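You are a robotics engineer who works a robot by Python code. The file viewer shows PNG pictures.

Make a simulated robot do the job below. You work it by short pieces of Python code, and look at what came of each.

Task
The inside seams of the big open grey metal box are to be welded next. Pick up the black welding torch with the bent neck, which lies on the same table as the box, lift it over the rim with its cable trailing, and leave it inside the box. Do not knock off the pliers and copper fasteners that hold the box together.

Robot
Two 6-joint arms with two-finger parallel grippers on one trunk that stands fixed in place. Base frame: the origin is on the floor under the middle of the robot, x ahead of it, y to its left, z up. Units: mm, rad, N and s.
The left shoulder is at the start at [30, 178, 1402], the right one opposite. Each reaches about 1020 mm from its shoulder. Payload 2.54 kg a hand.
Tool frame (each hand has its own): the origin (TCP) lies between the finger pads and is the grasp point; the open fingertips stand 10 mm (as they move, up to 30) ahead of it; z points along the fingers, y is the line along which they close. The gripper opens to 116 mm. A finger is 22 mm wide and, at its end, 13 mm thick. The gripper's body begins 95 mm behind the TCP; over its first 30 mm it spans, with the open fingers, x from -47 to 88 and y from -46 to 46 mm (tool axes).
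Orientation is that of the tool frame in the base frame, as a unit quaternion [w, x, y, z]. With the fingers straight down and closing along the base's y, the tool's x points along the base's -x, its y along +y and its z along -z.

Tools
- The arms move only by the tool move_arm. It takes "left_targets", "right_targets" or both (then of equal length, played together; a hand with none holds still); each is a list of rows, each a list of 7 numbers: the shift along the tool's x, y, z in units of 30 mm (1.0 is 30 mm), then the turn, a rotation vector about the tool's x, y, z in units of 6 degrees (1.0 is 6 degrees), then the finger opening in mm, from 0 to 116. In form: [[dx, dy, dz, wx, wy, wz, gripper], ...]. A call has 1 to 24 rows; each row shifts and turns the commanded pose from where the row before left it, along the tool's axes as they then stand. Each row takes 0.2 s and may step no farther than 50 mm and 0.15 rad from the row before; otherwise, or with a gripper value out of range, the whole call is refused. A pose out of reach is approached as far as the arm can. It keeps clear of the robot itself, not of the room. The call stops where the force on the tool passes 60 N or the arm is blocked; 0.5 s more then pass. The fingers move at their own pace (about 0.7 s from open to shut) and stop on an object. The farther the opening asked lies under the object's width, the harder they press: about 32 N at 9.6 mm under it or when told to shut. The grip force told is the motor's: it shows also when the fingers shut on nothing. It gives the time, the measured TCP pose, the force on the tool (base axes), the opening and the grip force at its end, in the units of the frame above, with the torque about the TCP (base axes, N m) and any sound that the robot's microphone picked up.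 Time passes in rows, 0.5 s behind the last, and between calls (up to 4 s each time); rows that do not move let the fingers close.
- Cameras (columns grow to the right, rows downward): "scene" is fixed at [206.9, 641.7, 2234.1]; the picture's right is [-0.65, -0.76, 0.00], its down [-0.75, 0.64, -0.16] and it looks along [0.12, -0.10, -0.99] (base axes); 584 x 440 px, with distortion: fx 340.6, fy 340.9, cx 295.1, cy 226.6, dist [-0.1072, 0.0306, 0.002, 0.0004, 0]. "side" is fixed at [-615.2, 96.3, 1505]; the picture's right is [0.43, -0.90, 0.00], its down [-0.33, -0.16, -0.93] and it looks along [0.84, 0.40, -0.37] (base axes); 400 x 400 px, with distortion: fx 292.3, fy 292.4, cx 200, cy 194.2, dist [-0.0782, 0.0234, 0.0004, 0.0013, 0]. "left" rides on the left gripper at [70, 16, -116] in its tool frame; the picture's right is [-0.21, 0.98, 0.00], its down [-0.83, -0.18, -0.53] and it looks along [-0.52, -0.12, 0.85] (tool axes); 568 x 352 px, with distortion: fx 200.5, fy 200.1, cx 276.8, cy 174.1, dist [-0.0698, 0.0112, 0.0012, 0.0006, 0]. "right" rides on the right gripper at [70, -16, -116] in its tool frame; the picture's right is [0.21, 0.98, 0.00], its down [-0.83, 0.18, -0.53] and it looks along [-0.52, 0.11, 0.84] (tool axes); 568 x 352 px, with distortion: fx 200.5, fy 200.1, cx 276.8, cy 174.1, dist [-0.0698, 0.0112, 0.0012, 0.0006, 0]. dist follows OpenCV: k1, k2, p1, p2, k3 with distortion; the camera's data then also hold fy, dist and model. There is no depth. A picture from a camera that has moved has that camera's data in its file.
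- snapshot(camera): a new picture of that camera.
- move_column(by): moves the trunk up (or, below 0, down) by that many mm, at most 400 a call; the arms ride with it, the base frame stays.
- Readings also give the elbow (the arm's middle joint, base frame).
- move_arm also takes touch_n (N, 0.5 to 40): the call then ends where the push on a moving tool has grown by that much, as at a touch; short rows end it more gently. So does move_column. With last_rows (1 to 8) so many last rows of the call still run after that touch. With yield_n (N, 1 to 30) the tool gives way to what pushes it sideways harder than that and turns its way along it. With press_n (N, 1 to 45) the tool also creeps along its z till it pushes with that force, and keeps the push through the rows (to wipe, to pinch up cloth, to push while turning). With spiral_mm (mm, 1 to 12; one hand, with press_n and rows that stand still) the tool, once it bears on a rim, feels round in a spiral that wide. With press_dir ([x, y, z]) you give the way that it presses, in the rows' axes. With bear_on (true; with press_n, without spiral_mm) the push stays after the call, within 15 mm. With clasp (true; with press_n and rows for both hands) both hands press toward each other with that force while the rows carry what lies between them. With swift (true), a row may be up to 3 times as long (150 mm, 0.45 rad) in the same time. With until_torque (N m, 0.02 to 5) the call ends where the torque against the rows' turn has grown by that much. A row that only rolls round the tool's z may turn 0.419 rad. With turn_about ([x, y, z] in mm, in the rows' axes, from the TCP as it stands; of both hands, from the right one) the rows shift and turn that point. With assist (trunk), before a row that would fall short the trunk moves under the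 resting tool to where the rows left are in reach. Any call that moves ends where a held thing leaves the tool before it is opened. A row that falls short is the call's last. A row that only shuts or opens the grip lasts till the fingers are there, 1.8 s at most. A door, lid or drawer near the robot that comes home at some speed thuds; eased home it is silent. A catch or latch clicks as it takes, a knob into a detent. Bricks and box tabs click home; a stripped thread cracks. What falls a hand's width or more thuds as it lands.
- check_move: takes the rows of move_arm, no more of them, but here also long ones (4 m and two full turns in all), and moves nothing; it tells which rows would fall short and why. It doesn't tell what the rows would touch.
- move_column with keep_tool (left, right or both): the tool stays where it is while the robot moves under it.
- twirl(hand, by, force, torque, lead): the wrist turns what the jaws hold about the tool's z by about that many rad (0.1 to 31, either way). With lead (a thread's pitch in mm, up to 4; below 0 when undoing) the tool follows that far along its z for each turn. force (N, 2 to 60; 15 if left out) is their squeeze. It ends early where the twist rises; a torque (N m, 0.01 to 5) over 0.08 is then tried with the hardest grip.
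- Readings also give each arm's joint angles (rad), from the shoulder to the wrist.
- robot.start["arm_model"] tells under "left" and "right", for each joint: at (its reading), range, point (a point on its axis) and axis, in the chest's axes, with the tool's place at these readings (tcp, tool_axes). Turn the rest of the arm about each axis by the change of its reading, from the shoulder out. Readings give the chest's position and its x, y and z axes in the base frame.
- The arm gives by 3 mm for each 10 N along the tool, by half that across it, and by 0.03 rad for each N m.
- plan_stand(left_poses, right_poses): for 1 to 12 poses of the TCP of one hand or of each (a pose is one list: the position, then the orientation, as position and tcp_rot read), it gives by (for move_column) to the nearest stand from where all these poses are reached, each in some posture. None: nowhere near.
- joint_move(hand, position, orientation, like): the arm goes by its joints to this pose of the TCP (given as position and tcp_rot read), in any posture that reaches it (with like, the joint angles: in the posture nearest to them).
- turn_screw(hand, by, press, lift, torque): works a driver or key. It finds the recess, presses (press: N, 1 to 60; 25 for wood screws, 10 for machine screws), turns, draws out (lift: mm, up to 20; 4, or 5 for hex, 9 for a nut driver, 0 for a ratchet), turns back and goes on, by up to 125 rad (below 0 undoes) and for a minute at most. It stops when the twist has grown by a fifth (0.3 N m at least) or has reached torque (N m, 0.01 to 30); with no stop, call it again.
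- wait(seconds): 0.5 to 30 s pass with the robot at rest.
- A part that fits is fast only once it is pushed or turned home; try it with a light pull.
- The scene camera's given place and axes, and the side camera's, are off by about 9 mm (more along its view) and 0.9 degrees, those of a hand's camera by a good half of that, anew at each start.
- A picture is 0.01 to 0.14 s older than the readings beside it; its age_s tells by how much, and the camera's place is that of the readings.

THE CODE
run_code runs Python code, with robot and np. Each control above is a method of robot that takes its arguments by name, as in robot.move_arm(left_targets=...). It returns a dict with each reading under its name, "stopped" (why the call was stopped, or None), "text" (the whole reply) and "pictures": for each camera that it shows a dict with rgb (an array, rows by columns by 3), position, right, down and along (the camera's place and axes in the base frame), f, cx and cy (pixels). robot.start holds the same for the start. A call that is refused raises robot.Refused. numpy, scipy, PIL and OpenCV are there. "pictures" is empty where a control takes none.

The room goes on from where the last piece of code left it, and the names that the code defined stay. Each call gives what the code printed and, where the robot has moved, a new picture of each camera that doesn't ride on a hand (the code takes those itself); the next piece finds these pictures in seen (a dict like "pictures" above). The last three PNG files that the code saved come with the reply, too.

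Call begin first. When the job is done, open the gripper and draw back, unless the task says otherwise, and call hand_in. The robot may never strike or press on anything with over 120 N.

Request:
begin()

```text
The code runs in /workdir/runs/start0.
clock: 0.0
left_position: [40.7, 551.1, 1408.4]
left_tcp_rot: [-0.001, -0.001, 1.0, 0.0]
left_ft_force: [-0.1, 0.5, -0.3]
left_wrist_torque: [0.01, -0.01, 0.06]
left_width: 116.2
left_gripper_force: 0.1
left_joint angles: [1.552, -0.113, 0.0, 1.878, 0.0, 1.569, -1.553]
left_elbow: [29.8, 137.2, 1754.6]
right_position: [491.9, 72.3, 1422.5]
right_tcp_rot: [-0.001, 0.0, 1.0, 0.0]
right_ft_force: [0.2, 1.0, 0.1]
right_wrist_torque: [0.01, 0.0, 0.03]
right_width: 116.0
right_gripper_force: 0.1
right_joint angles: [-0.497, 0.298, 0.0, 1.791, 0.0, 1.571, 0.497]
right_elbow: [119.4, -128.7, 1737.4]
trunk travel left (down, up): [-450.0, 90.0]
chest position: [2.3, 1.5, 1401.0]
chest axes: [[1.0, -0.0002, -0.0015], [0.0002, 1.0, -0.0014], [0.0015, 0.0014, 1.0]]
at 0 s; pictures: scene, side
```

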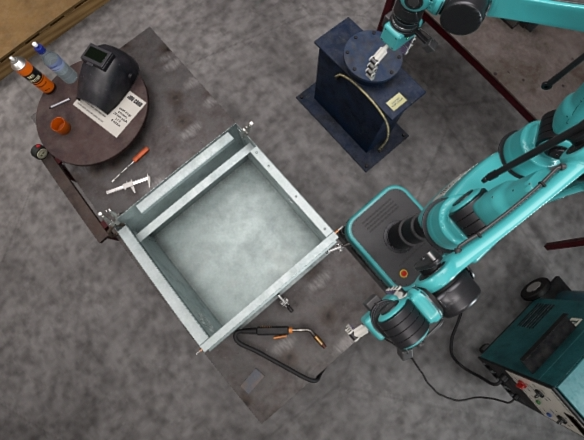

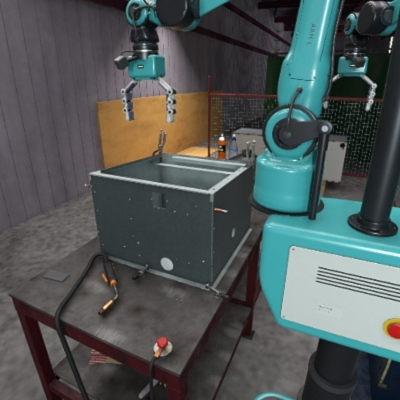

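```python
from PIL import Image
import cv2
print(robot.start.keys())
print(robot.start['pictures'].keys())
for k,v in robot.start['pictures'].items():
    print(k,{a:b for a,b in v.items() if a!='rgb'})
def save(p,name,crop=None,s=2):
    im=Image.fromarray(p['rgb'])
    if crop: im=im.crop(crop)
    im=im.resize((int(im.width*s),int(im.height*s)),Image.BICUBIC)
    im.save(name)
save(robot.start['pictures']['scene'],'a.png',(170,240,400,440),5)
save(robot.start['pictures']['side'],'b.png',(0,130,280,400),4)
r=robot.snapshot(camera='left')
print(r.keys())
print(r['text'])
pL0=r['pictures']['left']
save(pL0,'c.png',None,2)
print(robot.start['arm_model'])
```

```text
dict_keys(['stopped', 'text', 'clock', 'left_position', 'left_tcp_rot', 'left_ft_force', 'left_wrist_torque', 'left_width', 'left_gripper_force', 'left_joint angles', 'left_elbow', 'right_position', 'right_tcp_rot', 'right_ft_force', 'right_wrist_torque', 'right_width', 'right_gripper_force', 'right_joint angles', 'right_elbow', 'trunk travel left (down, up)', 'chest position', 'chest axes', 'pictures', 'arm_model'])
dict_keys(['scene', 'right', 'left', 'side'])
scene {'position': array([ 206.9,  641.7, 2234.1]), 'right': array([-0.6453, -0.7639,  0.    ]), 'down': array([-0.7538,  0.6368, -0.1618]), 'along': array([ 0.1236, -0.1044, -0.9868]), 'f': 340.6, 'cx': 295.1, 'cy': 226.6, 'fy': 340.9, 'dist': array([-0.1072,  0.0306,  0.002 ,  0.0004,  0.    ]), 'model': 'radial', 'age_s': 0.103}
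right {'position': array([ 421.6,   57.9, 1537.9]), 'right': array([-0.2149,  0.9767, -0.0011]), 'down': array([0.826 , 0.1824, 0.5334]), 'along': array([ 0.521 ,  0.1136, -0.8459]), 'f': 200.5, 'cx': 276.8, 'cy': 174.1, 'fy': 200.1, 'dist': array([-0.0698,  0.0112,  0.0012,  0.0006,  0.    ]), 'model': 'radial', 'age_s': 0.028}
left {'position': array([ -30.5,  568.5, 1524.3]), 'right': array([2.149e-01, 9.766e-01, 4.000e-04]), 'down': array([ 0.8273, -0.1823,  0.5314]), 'along': array([ 0.5191, -0.1139, -0.8471]), 'f': 200.5, 'cx': 276.8, 'cy': 174.1, 'fy': 200.1, 'dist': array([-0.0698,  0.0112,  0.0012,  0.0006,  0.    ]), 'model': 'radial', 'age_s': 0.031}
side {'position': array([-615.2,   96.3, 1505. ]), 'right': array([ 0.4275, -0.904 ,  0.    ]), 'down': array([-0.3343, -0.1581, -0.9291]), 'along': array([ 0.8399,  0.3972, -0.3698]), 'f': 292.3, 'cx': 200.0, 'cy': 194.2, 'fy': 292.4, 'dist': array([-0.0782,  0.0234,  0.0004,  0.0013,  0.    ]), 'model': 'radial', 'age_s': 0.094}
dict_keys(['stopped', 'text', 'taken', 'pictures'])
taken
{'left': {'at': [1.5523, -0.11414, 0.0, 1.8778, 0.0007, 1.56957, -1.55247], 'range': [[-2.25147, 2.25147], [-0.90757, 1.46608], [0.0, 0.0], [0.48869, 2.9147], [-2.86234, 2.86234], [-2.00713, 2.00713], [-3.00197, 3.00197]], 'point': [[28.1, 176.4, -162.1], [27.9, 176.1, 1.6], [27.5, 163.9, 107.0], [26.6, 135.4, 352.8], [32.5, 446.6, 254.7], [34.3, 546.6, 254.8], [34.5, 546.8, 189.8]], 'axis': [[-0.0015, -0.0014, 1.0], [0.0, 0.0, 0.0], [0.0, 0.0, 0.0], [0.0, 0.0, 0.0], [-0.0184, -0.9998, -0.0014], [-0.9998, 0.0184, -0.0021], [-0.0022, -0.0025, 1.0]], 'slides': [False, False, False, False, False, False, False], 'tcp': [34.9, 547.2, 9.8], 'tool_axes': [[-1.0, 0.0001, -0.0022], [0.0001, 1.0, 0.0025], [0.0022, 0.0025, -1.0]]}, 'right':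 {'at': [-0.49742, 0.2988, 0.0, 1.79053, 0.0, 1.5701, 0.49759], 'range': [[-2.25147, 2.25147], [-0.90757, 1.46608], [0.0, 0.0], [0.48869, 2.9147], [-2.86234, 2.86234], [-2.00713, 2.00713], [-3.00197, 3.00197]], 'point': [[28.1, -179.9, -162.6], [27.9, -180.1, 1.1], [55.2, -165.4, 102.5], [118.8, -130.9, 339.2], [398.9, 21.2, 268.7], [486.8, 68.9, 268.9], [486.9, 69.0, 203.9]], 'axis': [[0.0015, 0.0014, -1.0], [0.0, 0.0, 0.0], [0.0, 0.0, 0.0], [0.0, 0.0, 0.0], [0.8788, 0.4772, 0.002], [-0.4772, 0.8788, 0.0006], [0.0021, 0.0018, -1.0]], 'slides': [False, False, False, False, False, False, False], 'tcp': [487.3, 69.3, 23.9], 'tool_axes': [[-1.0, 0.0002, -0.0021], [0.0002, 1.0, 0.0018], [0.0021, 0.0018, -1.0]]}}
at 0 s; pictures: a.png, b.png, c.png
```

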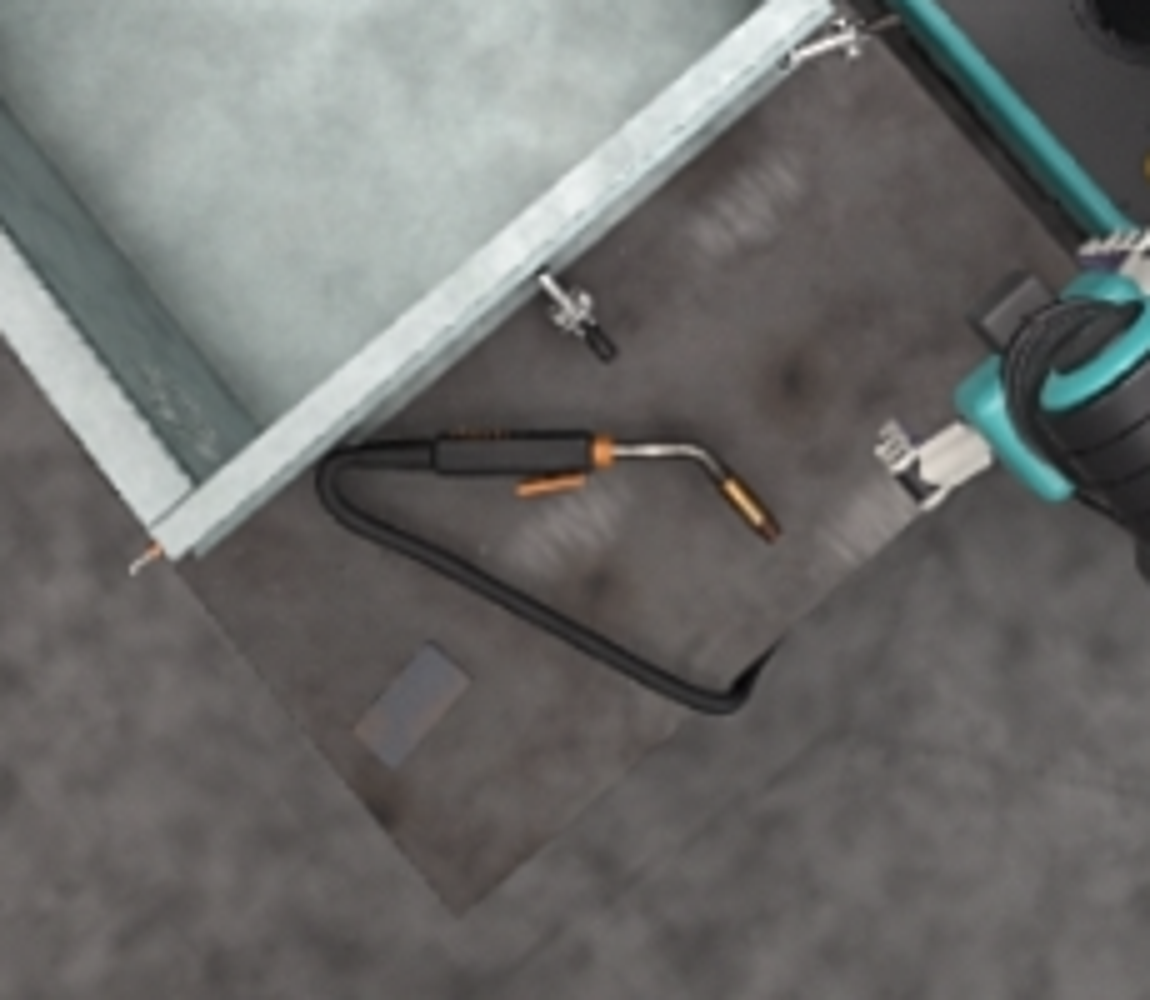

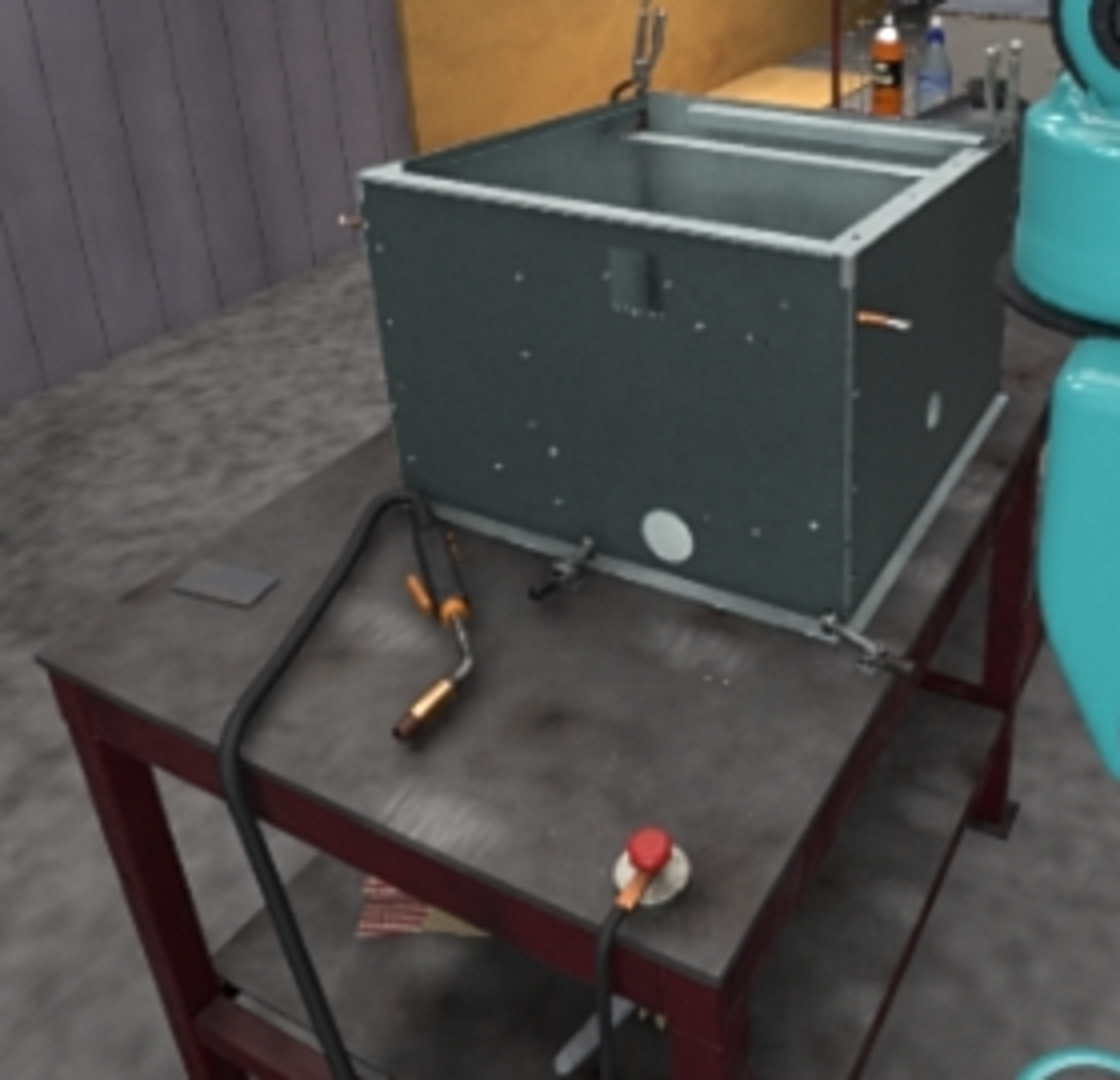

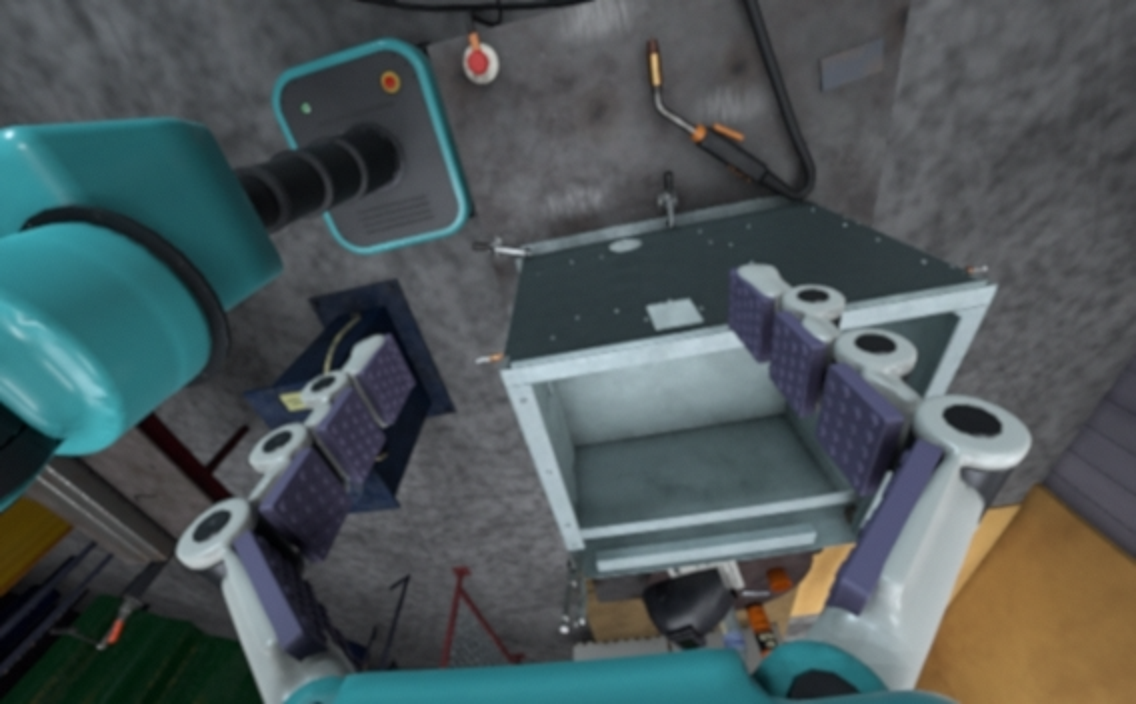

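```python
from scipy.spatial.transform import Rotation as Rot
def Kof(p): return np.array([[p['f'],0,p['cx']],[0,p.get('fy',p['f']),p['cy']],[0,0,1]])
def Rof(p): return np.stack([p['right'],p['down'],p['along']],1)
def ray(p,u,v):
    x=cv2.undistortPointsIter(np.array([[[u,v]]],float),Kof(p),np.array(p['dist'],float),None,None,(3,100,1e-9))[0,0]
    d=Rof(p)@np.array([x[0],x[1],1]); return np.array(p['position'],float),d/np.linalg.norm(d)
def onz(p,u,v,z):
    o,d=ray(p,u,v); return o+d*(z-o[2])/d[2]
def tri(*obs):
    A=np.zeros((3,3));b=np.zeros(3);rs=[]
    for p,u,v in obs:
        o,d=ray(p,u,v);M=np.eye(3)-np.outer(d,d);A+=M;b+=M@o;rs.append((o,M))
    X=np.linalg.solve(A,b)
    return X.round(1),[round(float(np.linalg.norm(M@(X-o))),1) for o,M in rs]
def proj(p,X):
    X=np.atleast_2d(np.array(X,float))
    c=(X-np.array(p['position']))@Rof(p)
    return cv2.projectPoints(c,np.zeros(3),np.zeros(3),Kof(p),np.array(p['dist'],float))[0][:,0]
S0=robot.start['pictures']['scene'];D0=robot.start['pictures']['side']
def a(x,y): return (S0,170+x/5-0.4,240+y/5-0.4)
def b(x,y): return (D0,x/4-0.375,130+y/4-0.375)
def c(x,y): return (pL0,x/2-.25,y/2-.25)
for n,o in dict(tip=(a(772,537),b(400,735),c(653,41)),collar=(a(602,452),b(454,610),c(699,133)),
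  hend=(a(438,454),c(762,175)),bend=(a(697,452),b(466,665),c(659,103)),
  boxNL=(a(165,556),b(362,175),c(997,285)),boxNR=((S0,338,239),b(845,254),c(502,372)),
  tabcorner=(a(460,915),b(38,657)),plate=(a(412,705),b(225,583),c(852,65)),
  clamp=(a(607,352),b(537,593),c(668,175)),
  cableedge=(a(722,703),b(232,745)),ground=(b(650,845),c(477,63)),
  clecoL=(a(135,570),b(340,220),c(987,270)),clecoR=(b(908,324),c(477,360)),
  boxFL=((S0,119,222),b(648,92)),boxFR=((S0,237,124),b(1005,140))
  ).items():
    print(n,tri(*o))
save(S0,'a.png',(80,100,360,370),4)
save(robot.start['pictures']['right'],'b.png',None,2)
```

```text
tip (array([-80.1, 729. , 769.7]), [8.1, 1.6, 9.6])
collar (array([ 65.3, 791.4, 775.6]), [8.0, 0.5, 8.4])
hend (array([152. , 893.8, 791.6]), [7.7, 7.7])
bend (array([ 10.7, 730.9, 772.5]), [10.0, 0.5, 10.1])
boxNL (array([ 228. , 1003.4, 1142.3]), [3.7, 2.1, 5.5])
boxNR (array([ 221.4,  450.2, 1146.6]), [3.4, 1.7, 2.5])
tabcorner (array([-149.2, 1125.3,  750.3]), [3.0, 3.0])
plate (array([   7.6, 1048.4,  761.7]), [8.0, 2.7, 8.5])
clamp (array([124.4, 735.7, 772.9]), [8.7, 0.7, 8.4])
cableedge (array([-152.9,  843.8,  769.6]), [3.1, 3.1])
ground (array([-108.7,  463.3,  801.2]), [4.9, 4.9])
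clecoL (array([ 235.3, 1046. , 1085.8]), [5.8, 5.1, 5.9])
clecoR (array([ 237.8,  402.7, 1083.7]), [3.5, 3.5])
boxFL (array([ 748. ,  976.7, 1116.4]), [2.8, 2.8])
boxFR (array([ 758.4,  453.9, 1111.3]), [12.7, 12.7])
at 0 s; pictures: a.png, b.png
```

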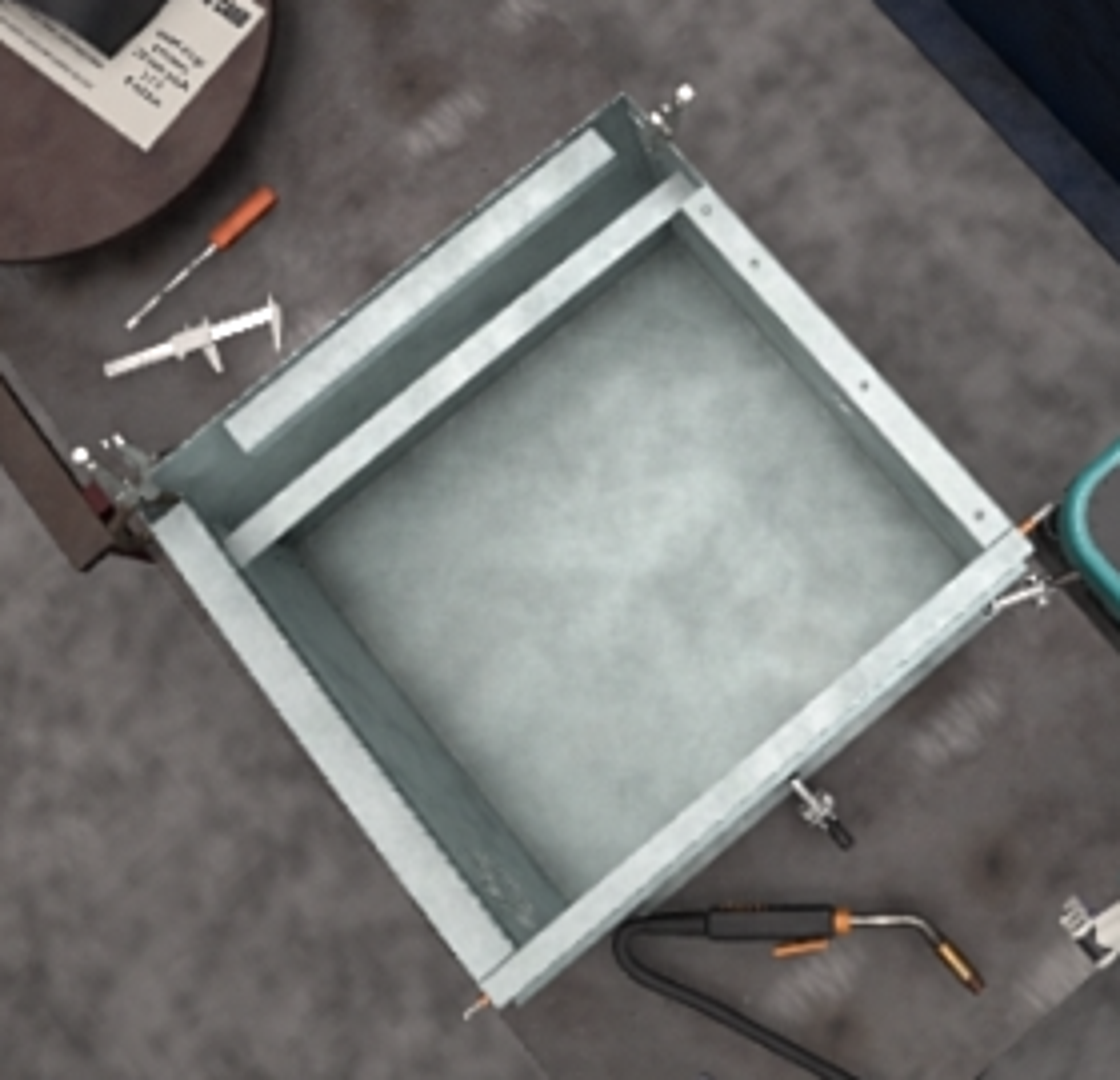

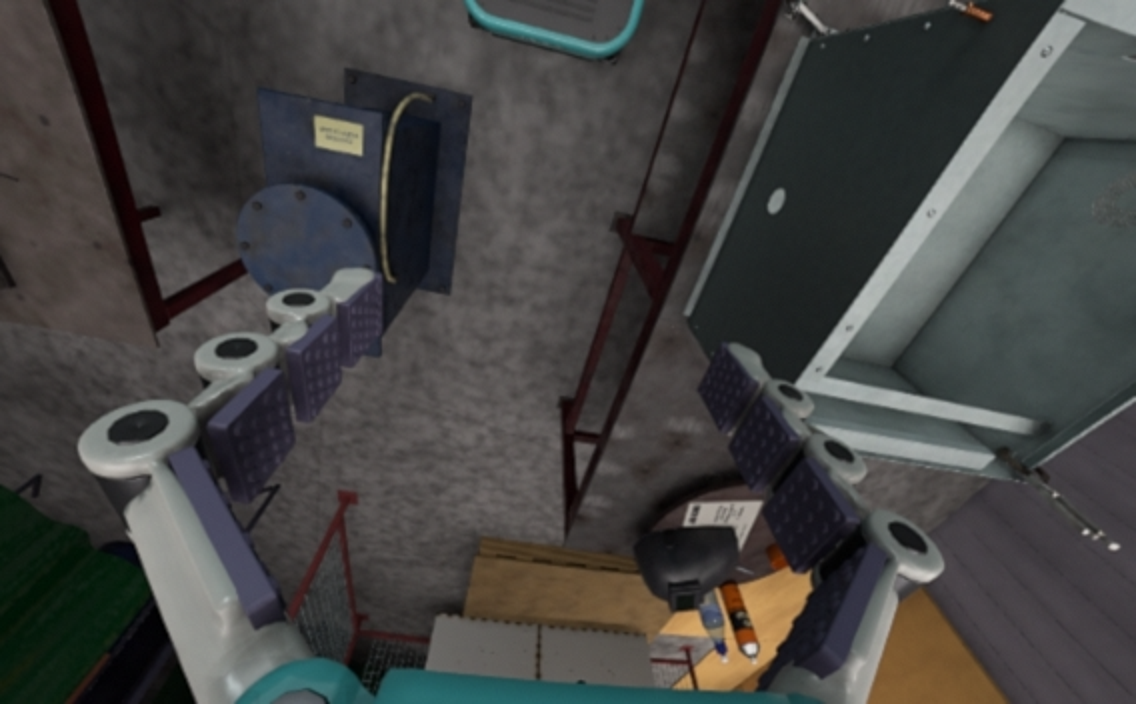

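```python
st=dict(robot.start)
def q2R(q): return Rot.from_quat([q[1],q[2],q[3],q[0]])
def R2q(R):
    q=R.as_quat(); return [float(q[3]),float(q[0]),float(q[1]),float(q[2])]
def cur(): return np.array(st['left_position'],float),q2R(st['left_tcp_rot'])
Rdown=Rot.from_matrix(np.diag([-1.,1,-1]))
def Rz(d): return Rot.from_euler('z',d,degrees=True)
def ori(yaw,ty=0,tx=0): return Rz(yaw)*Rdown*Rot.from_euler('y',ty,degrees=True)*Rot.from_euler('x',tx,degrees=True)
def mkrows(wps,grip,step=35,ang=0.11,start=None):
    p,R=start if start else cur(); rows=[]
    for P,Q in wps:
        P=np.array(P,float); Q=R if Q is None else Q
        rv=(R.inv()*Q).as_rotvec()
        n=max(1,int(np.ceil(max(np.linalg.norm(P-p)/step,np.linalg.norm(rv)/ang))))
        d=(P-p)/n
        for i in range(n):
            rows.append([*map(float,R.inv().apply(d)/30),*map(float,np.degrees(rv/n)/6),float(grip)])
            R=R*Rot.from_rotvec(rv/n)
        p=P
    return rows
def show(r):
    for k in ['stopped','clock','left_position','left_tcp_rot','left_ft_force','left_wrist_torque','left_width','left_gripper_force','left_joint angles','left_elbow','chest position']:
        if k in r: print(k,r[k],end='; ')
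    print()
    for l in r['text'].split('\n'):
        if not l.startswith(('left_','right_','clock','chest','trunk travel')): print('  >',l)
def go(wps,grip,step=35,ang=0.11,**kw):
    rows=mkrows(wps,grip,step,ang)
    for i in range(0,len(rows),24):
        r=robot.move_arm(left_targets=rows[i:i+24],**kw); st.update(r); show(r)
        if r['stopped']: break
    return r
def chk(wps,grip=60,start=None):
    rows=mkrows(wps,grip,100,0.3,start); print(robot.check_move(left_targets=rows[:24])['text'])
def snap(cam='left',name=None,s=2,crop=None):
    p=robot.snapshot(camera=cam)['pictures'][cam]
    if name: save(p,name,crop,s)
    return p
W=[((-190,660,1380),ori(0,-10))]
chk(W,116)
print(ori(0,-10).as_matrix().round(2))
```

```text
every row is in reach
[[-0.98  0.    0.17]
 [ 0.    1.    0.  ]
 [-0.17  0.   -0.98]]
at 0 s; pictures: scene, side
```

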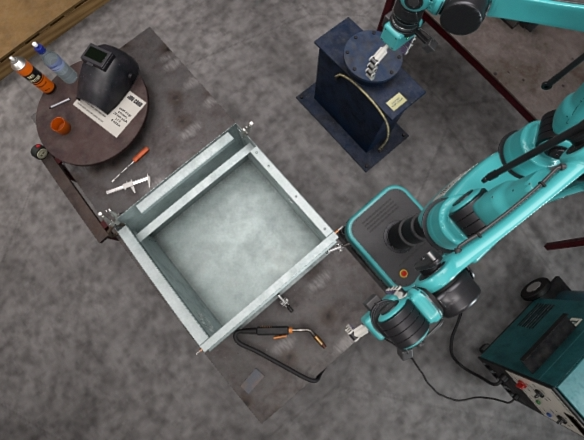

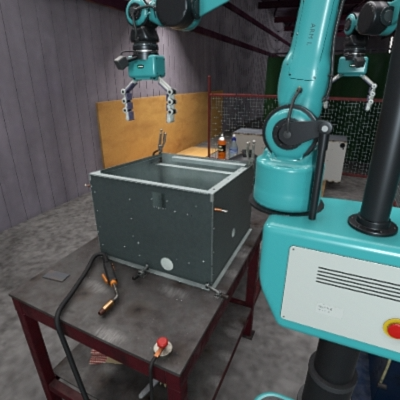

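```python
W=[((-260,660,1380),ori(0,25))]
chk(W,116)
r=go(W,116)
pL1=snap('left','a.png',2.5)
```

```text
every row is in reach
stopped None; clock 2.6; left_position [-259.5, 661.9, 1380.1]; left_tcp_rot [-0.213, 0.001, 0.977, -0.002]; left_ft_force [-0.8, 0.4, -0.7]; left_wrist_torque [0.01, -0.03, 0.0]; left_width 116.2; left_gripper_force 0.1; left_joint angles [1.946, 0.337, 0.0, 1.983, -0.403, 1.421, -1.915]; left_elbow [-12.4, 287.9, 1737.1]; chest position [1.8, 3.4, 1401.6]; 
  > left joints allow a turn about the tool's z of: [1.047, -4.887]
at 3 s; pictures: scene, side, a.png
```

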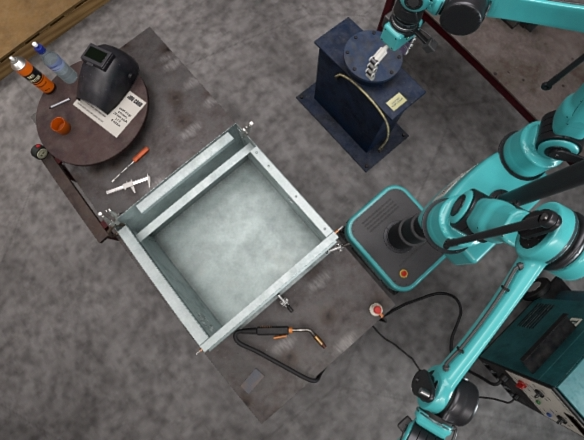

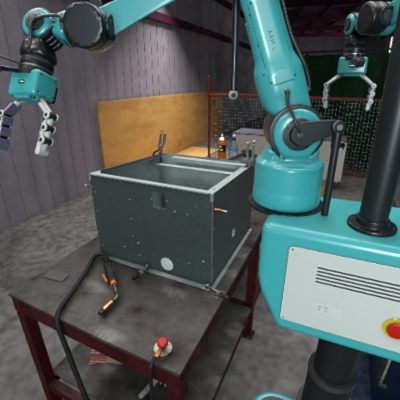

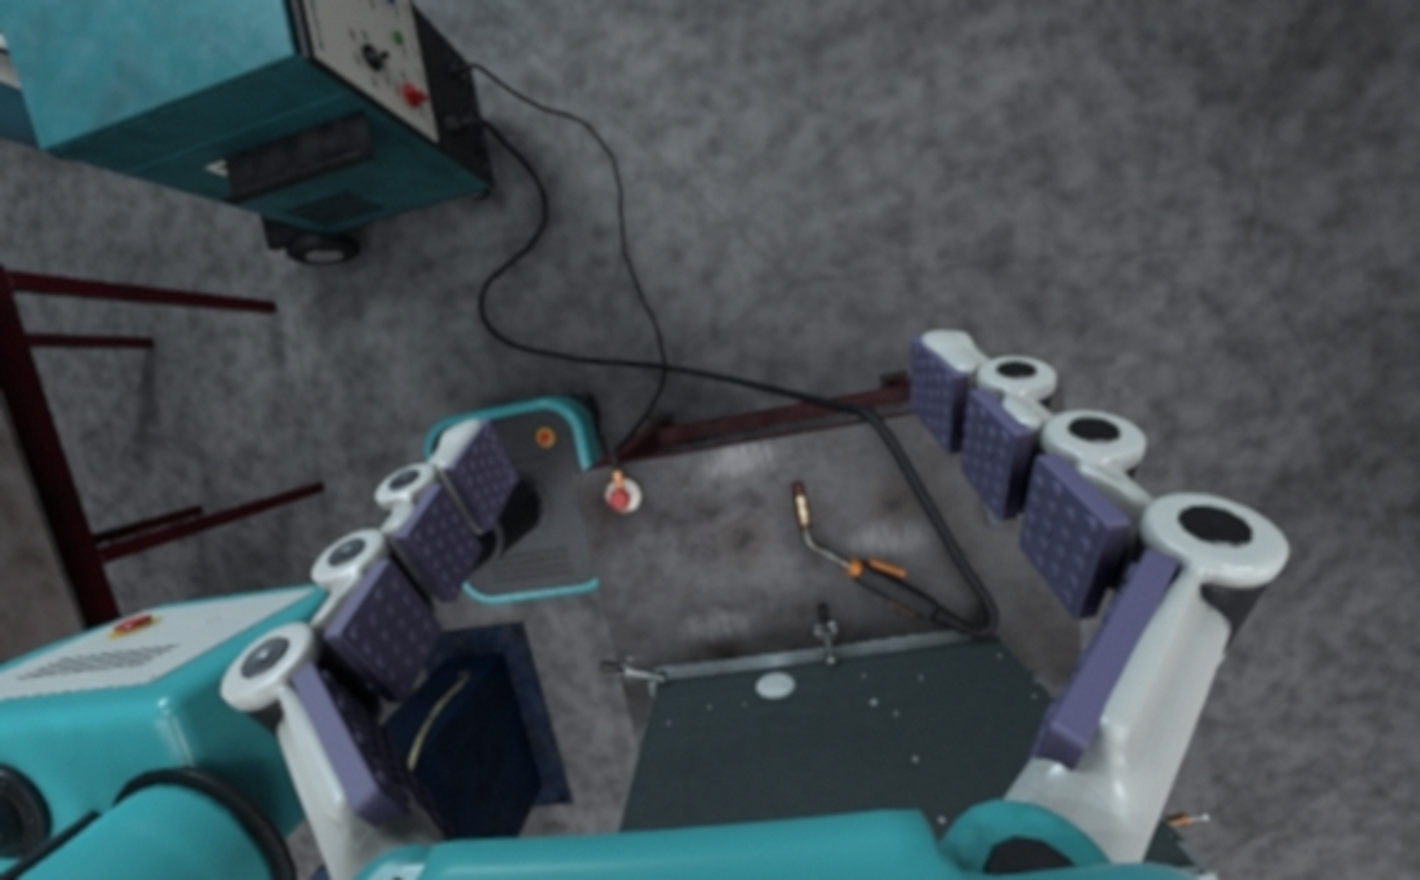

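```python
pR0=robot.start['pictures']['right']
def s4(x,y): return (S0,80+x/4-.375,100+y/4-.375)
def rr(x,y): return (pR0,x/2-.25,y/2-.25)
def l1(x,y): return (pL1,x/2.5-.3,y/2.5-.3)
for n,o in dict(blue=((S0,375,56),rr(306,252)),
 innerNR=(s4(985,551),c(533,383),rr(1083,22)),
 hole1=(s4(980,516),c(523,400),rr(1046,50),b(856,237)),
 hole2=(s4(864,386),c(549,472),rr(931,213)),
 hole3=(s4(754,262),c(567,524),rr(850,328)),
 hole4=(s4(706,209),rr(820,370)),
 innerNL=(s4(517,945),c(958,311)),
 barL=(s4(243,567),rr(1033,433)),
 tip=(l1(798,482),a(772,537),b(400,735),c(653,41)),
 collar=(l1(854,569),a(602,452),b(454,610),c(699,133)),
 ).items(): print(n,tri(*o))
for uv in [(482,305),(520,347),(546,205),(620,362)]: print(onz(*l1(*uv),10).round())
for uv in [(455,300),(452,352),(420,297)]: print(onz(S0,*uv,10).round())
print(robot.plan_stand(left_poses=[[130,868,785,*R2q(ori(50,-15))],[419,711,795,*R2q(ori(160))],[419,711,1260,*R2q(ori(160))]])['text'])
save(seen['side'],'a.png',(0,0,400,220),3.5)
save(seen['scene'],'b.png',(340,150,584,440),4)
save(D0,'c.png',(90,0,400,220),4)
```

```text
blue (array([ 842.2, -459.6,  629. ]), [1.1, 1.1])
innerNR (array([ 253. ,  476.3, 1133.7]), [4.6, 4.0, 1.2])
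hole1 (array([ 275.7,  460.9, 1138.7]), [4.4, 4.1, 2.5, 4.9])
hole2 (array([ 422.5,  460. , 1127.7]), [3.3, 3.1, 2.3])
hole3 (array([ 568.2,  459.4, 1119.5]), [3.1, 4.4, 3.9])
hole4 (array([ 633.3,  458.2, 1123.6]), [0.6, 0.6])
innerNL (array([ 248.4,  958. , 1152.3]), [6.4, 6.4])
barL (array([ 679.5,  967. , 1072.4]), [15.3, 15.3])
tip (array([-81.1, 729.7, 768. ]), [3.1, 9.0, 2.3, 8.8])
collar (array([ 65. , 791.6, 774.9]), [1.2, 8.2, 0.6, 8.2])
[-613.  -70.   10.]
[-460.   22.   10.]
[-856.  200.   10.]
[-351.  323.   10.]
[-563.  -81.   10.]
[-791.  161.   10.]
[-393.   84.   10.]
by: -200.0
at 3 s; pictures: scene, side, a.png, b.png, c.png
```

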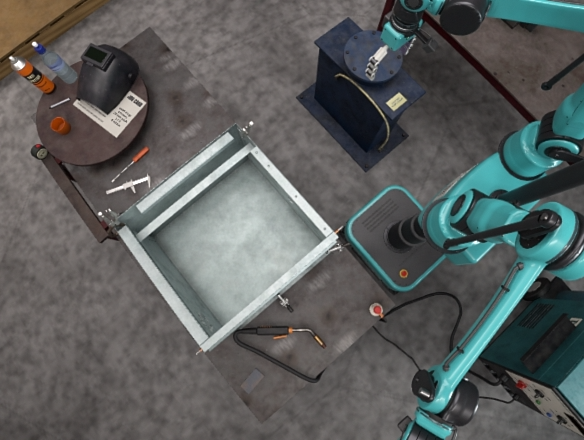

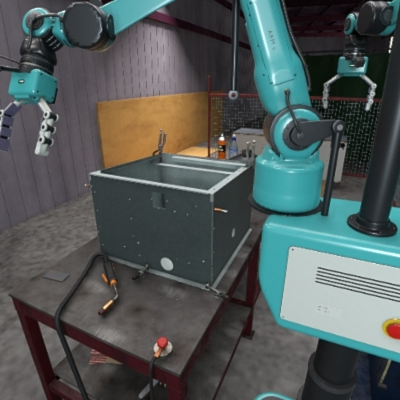

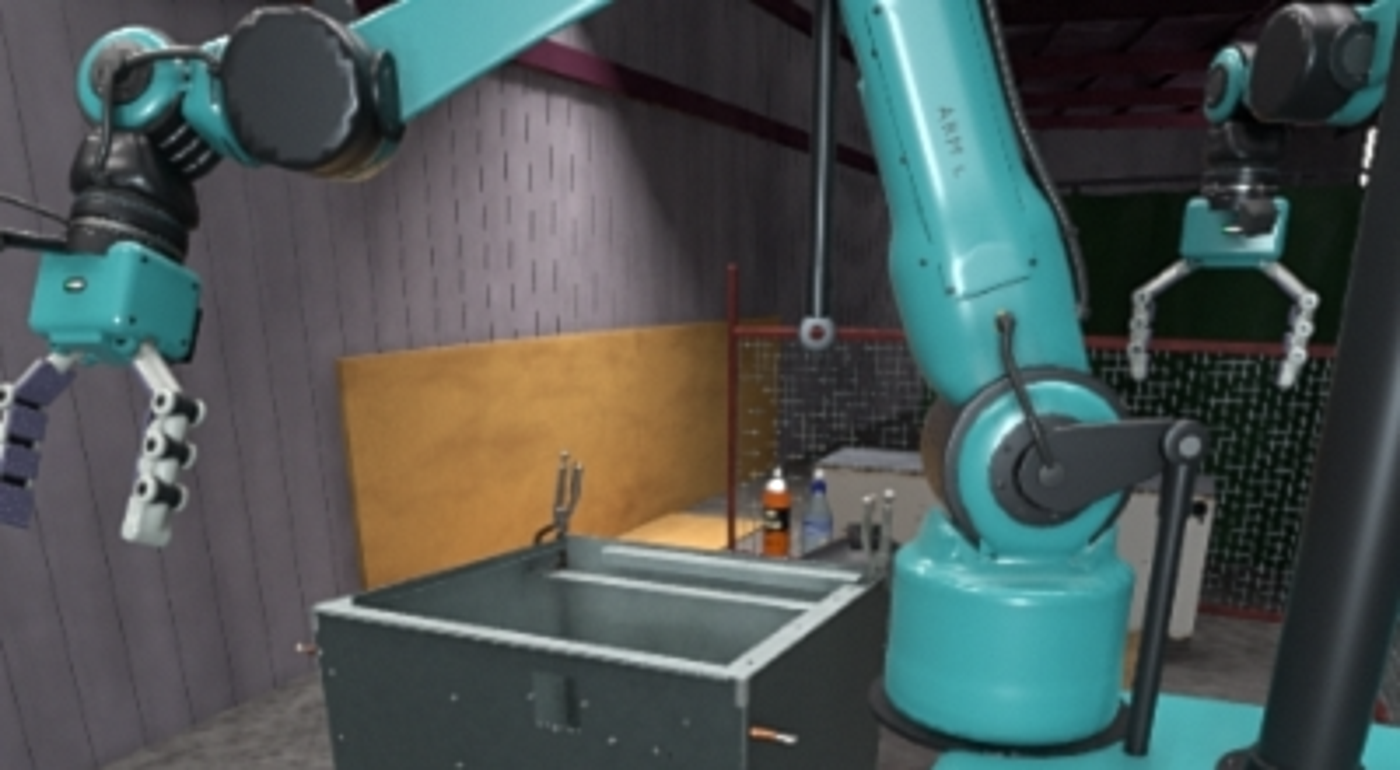

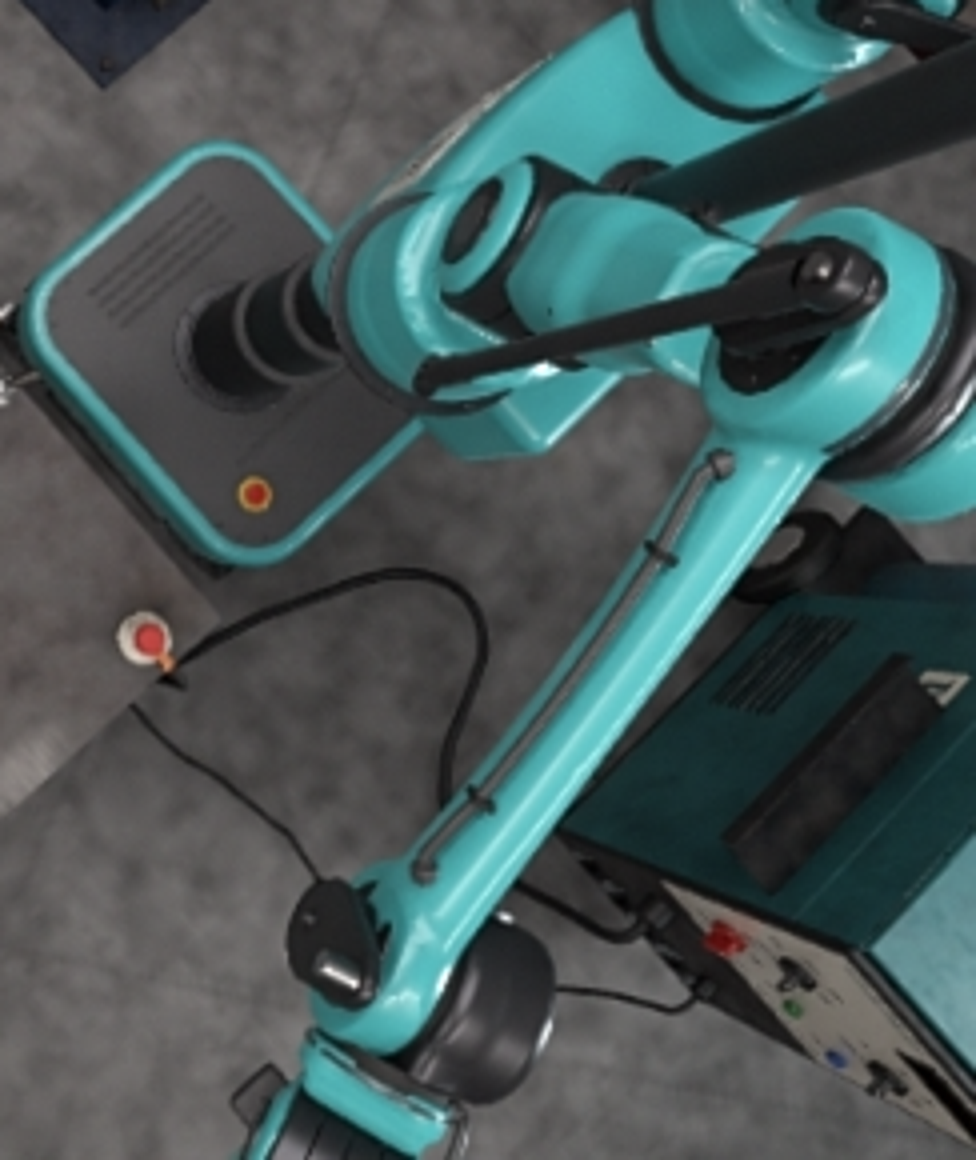

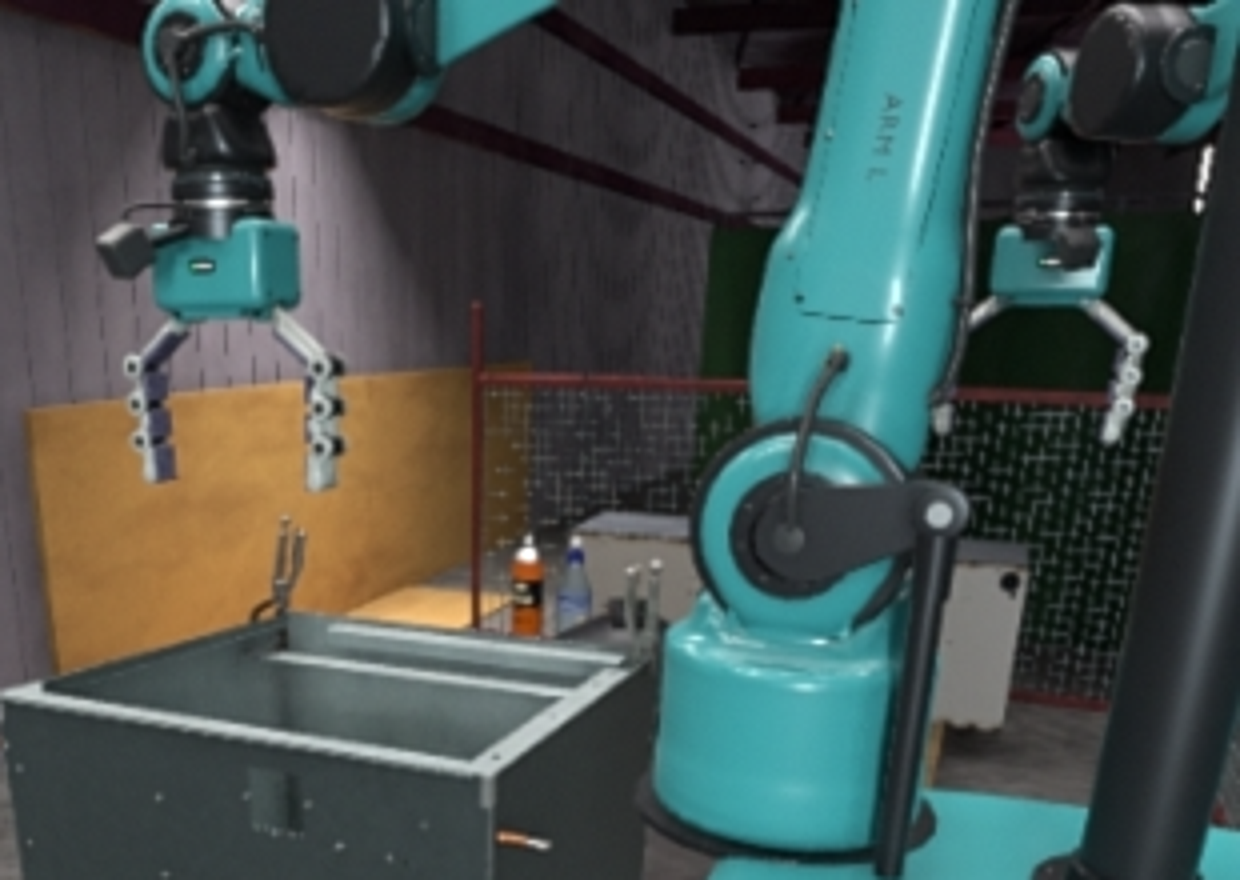

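```python
S1=seen['scene'];D1=seen['side']
def fk(q,chest):
    sh=np.array(chest)+np.array([28,176.2,1.6])
    rh=np.array([np.cos(q[0]),np.sin(q[0]),0]);lh=np.array([-rh[1],rh[0],0]);up=np.array([0,0,1.])
    el=sh+353.5*(np.sin(q[1])*rh+np.cos(q[1])*up)
    pv=el+325*(np.sin(q[3])*rh+np.cos(q[3])*up)
    return sh,el,pv,pv+100*rh,rh,lh
sh,el,pv,wr,rh,lh=fk(st['left_joint angles'],st['chest position'])
print(sh,el,pv,wr)
def sb(x,y): return (S1,340+x/4-.375,150+y/4-.375)
def da(x,y): return (D1,x/3.5-.36,y/3.5-.36)
def onplane(o,P,n):
    O,d=ray(*o); return O+d*((P-O)@n)/(d@n)
ax=(pv-el)/325; nn=np.cross(ax,lh)
print('nn',nn)
def loc(X): return np.round([(X-el)@ax,(X-el)@lh,(X-el)@nn])
for uv in [(705,445),(818,478),(600,610),(685,665),(420,850),(505,905),(552,1020),(540,950),(490,1100),(310,1000),(300,900),(720,462),(427,875)]:
    print('scene',uv,loc(onplane(sb(*uv),el,nn)))
for uv in [(405,118),(365,22),(600,2),(500,65)]:
    print('side',uv,[loc(onplane(da(*uv),el+k*lh,lh)) for k in (-10,-30)])
for uv in [(285,88),(290,8),(290,168),(222,85),(360,85),(350,182)]:
    print('disc',uv,[loc(onplane(da(*uv),el+k*lh,lh)) for k in (40,)])
for uv in [(890,260),(1060,230),(860,80),(1010,80),(843,0),(985,0)]:
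    X=onplane(da(*uv),sh,lh); u=(el-sh)/353.5; print('upper',np.round([(X-sh)@u,(X-sh)@np.cross(u,lh)]))
```

```text
[  29.8  179.6 1403.2] [ -13.03478298  288.35586363 1736.81593711] [-122.15913948  565.41840036 1606.61138436] [-158.80534358  658.46170064 1606.61138436]
nn [-0.14681547  0.37275881  0.91624019]
scene (705, 445) [ 59. -39.   0.]
scene (818, 478) [50.  6. -0.]
scene (600, 610) [139. -36.  -0.]
scene (685, 665) [142.   7.   0.]
scene (420, 850) [270. -38.   0.]
scene (505, 905) [274.   8.   0.]
scene (552, 1020) [313.  58.  -0.]
scene (540, 950) [286.  33.  -0.]
scene (490, 1100) [364.  60.  -0.]
scene (310, 1000) [361. -37.   0.]
scene (300, 900) [319. -68.  -0.]
scene (720, 462) [ 63. -30.   0.]
scene (427, 875) [279. -29.   0.]
side (405, 118) [array([292., -10., -27.]), array([297., -30., -22.])]
side (365, 22) [array([289., -10.,  27.]), array([294., -30.,  34.])]
side (600, 2) [array([164., -10., -22.]), array([165., -30., -16.])]
side (500, 65) [array([229., -10., -26.]), array([232., -30., -21.])]
disc (285, 88) [array([332.,  40.,   1.])]
disc (290, 8) [array([310.,  40.,  33.])]
disc (290, 168) [array([350.,  40., -34.])]
disc (222, 85) [array([363.,  40.,  18.])]
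disc (360, 85) [array([294.,  40., -16.])]
disc (350, 182) [array([323.,  40., -55.])]
upper [137. -50.]
upper [122.  45.]
upper [232. -40.]
upper [205.  37.]
upper [272. -37.]
upper [247.  34.]
at 3 s; pictures: none, as the robot has not moved
```

```python
r=robot.move_column(by=-150); st.update(r); show(r)
W=[((20,790,1230),ori(50,0)),((60,830,1000),ori(50,0))]
chk(W,80)
r=go(W,80)
pL2=snap('left','a.png',2.5)
```

```text
stopped None; clock 5.2; left_position [-259.5, 661.0, 1230.7]; left_tcp_rot [-0.216, 0.001, 0.976, -0.001]; left_ft_force [-0.5, 0.4, 0.7]; left_wrist_torque [0.01, 0.02, 0.02]; left_width 116.2; left_gripper_force 0.1; left_joint angles [1.944, 0.337, 0.0, 1.984, -0.407, 1.417, -1.911]; left_elbow [-14.1, 288.3, 1586.3]; chest position [0.8, 1.8, 1250.9]; 
every row is in reach
stopped None; clock 9.7; left_position [60.3, 828.4, 1002.8]; left_tcp_rot [0.002, -0.422, 0.907, -0.001]; left_ft_force [0.6, 0.4, 0.6]; left_wrist_torque [-0.02, 0.0, -0.01]; left_width 80.0; left_gripper_force 0.1; left_joint angles [1.529, 0.97, 0.0, 2.236, 0.005, 1.567, -0.658]; left_elbow [41.4, 470.5, 1452.9]; chest position [1.2, 3.9, 1250.4]; 
  > left joints allow a turn about the tool's z of: [2.269, -3.665]
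at 10 s; pictures: scene, side, a.png
```

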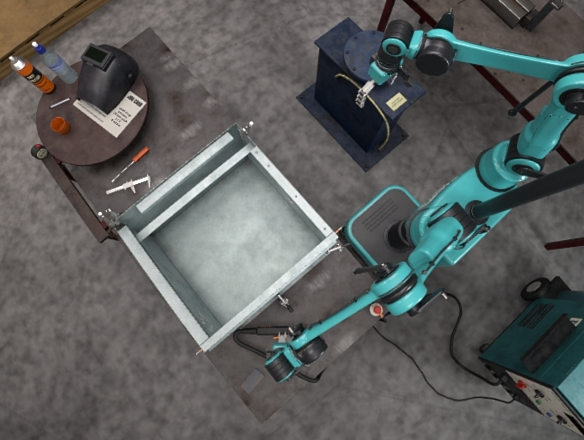

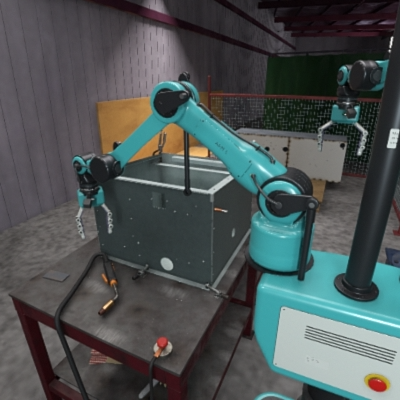

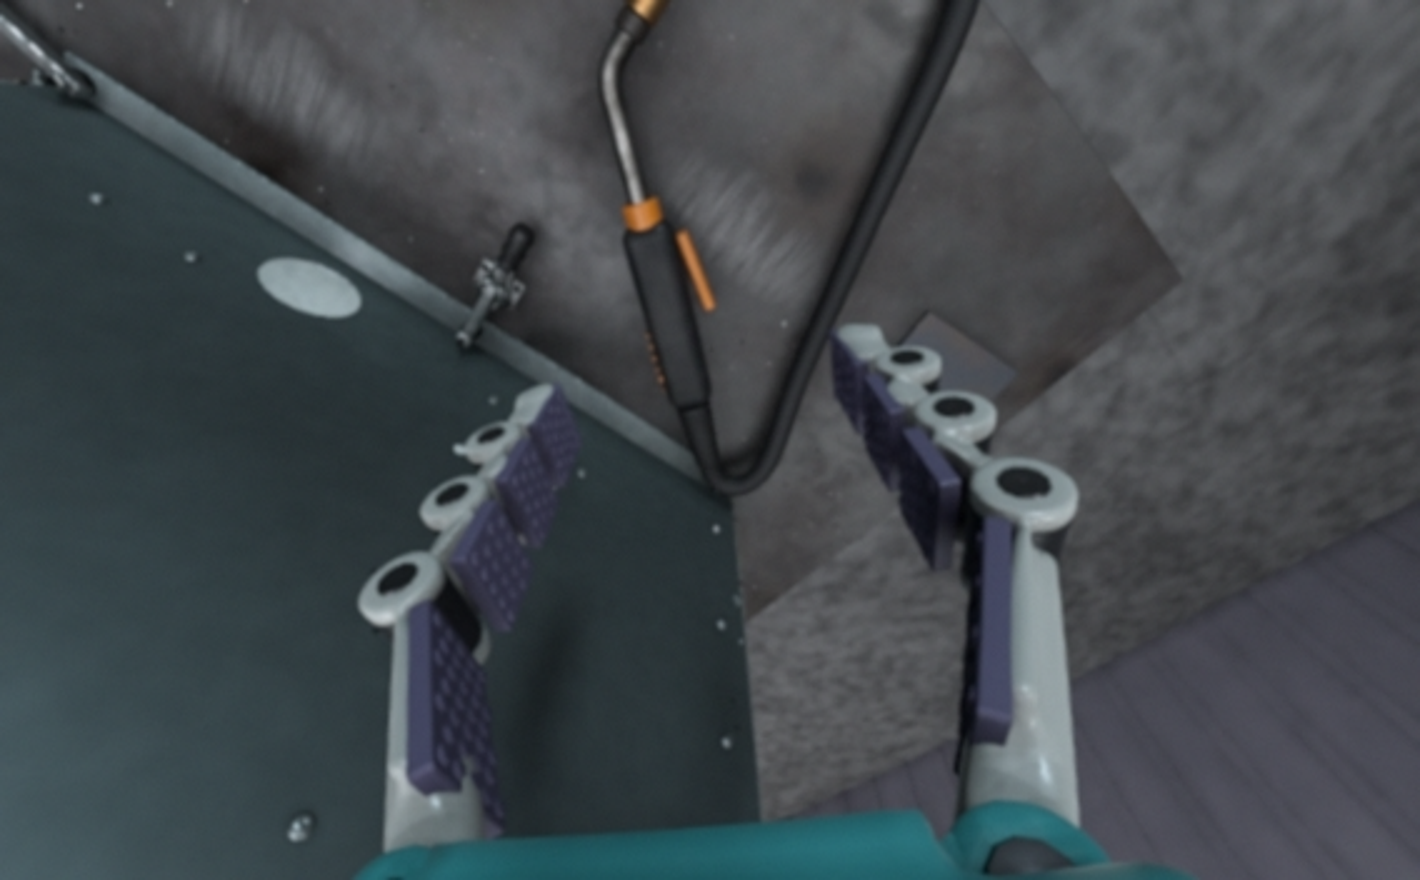

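```python
S2=seen['scene'];D2=seen['side'];st2=dict(st)
save(S2,'a.png',(250,210,470,400),5)
save(D2,'b.png',(60,60,330,290),4)
def l2(x,y): return (pL2,x/2.5-.3,y/2.5-.3)
for n,o in dict(collar=(l2(643,214),l1(854,569),c(699,133)),
  hend=(l2(693,403),l1(938,613),c(762,175)),
  trig0=(l2(683,233),l1(870,564),c(716,128)),trig1=(l2(712,308),l1(905,575),c(743,138)),
  clamp=(l2(523,230),l1(823,607),c(668,173)),
  hole=(l2(309,287),l1(775,686),c(625,245),b(667,536)),
  tabcorner=(l2(1183,275),b(38,657),a(460,915)),
  ).items(): print(n,tri(*o))
```

```text
collar (array([ 58. , 791.2, 791.1]), [0.8, 2.5, 2.5])
hend (array([146.8, 899.7, 790.1]), [3.9, 3.2, 0.7])
trig0 (array([ 53.4, 816.8, 794. ]), [0.9, 4.2, 4.7])
trig1 (array([ 78.8, 862.3, 793.9]), [1.6, 1.9, 3.0])
clamp (array([111.1, 736.2, 790.4]), [0.5, 1.9, 1.8])
hole (array([217.6, 643. , 810.7]), [0.5, 1.2, 3.5, 2.3])
tabcorner (array([-150.2, 1125. ,  755.3]), [5.5, 3.1, 5.4])
at 10 s; pictures: a.png, b.png
```

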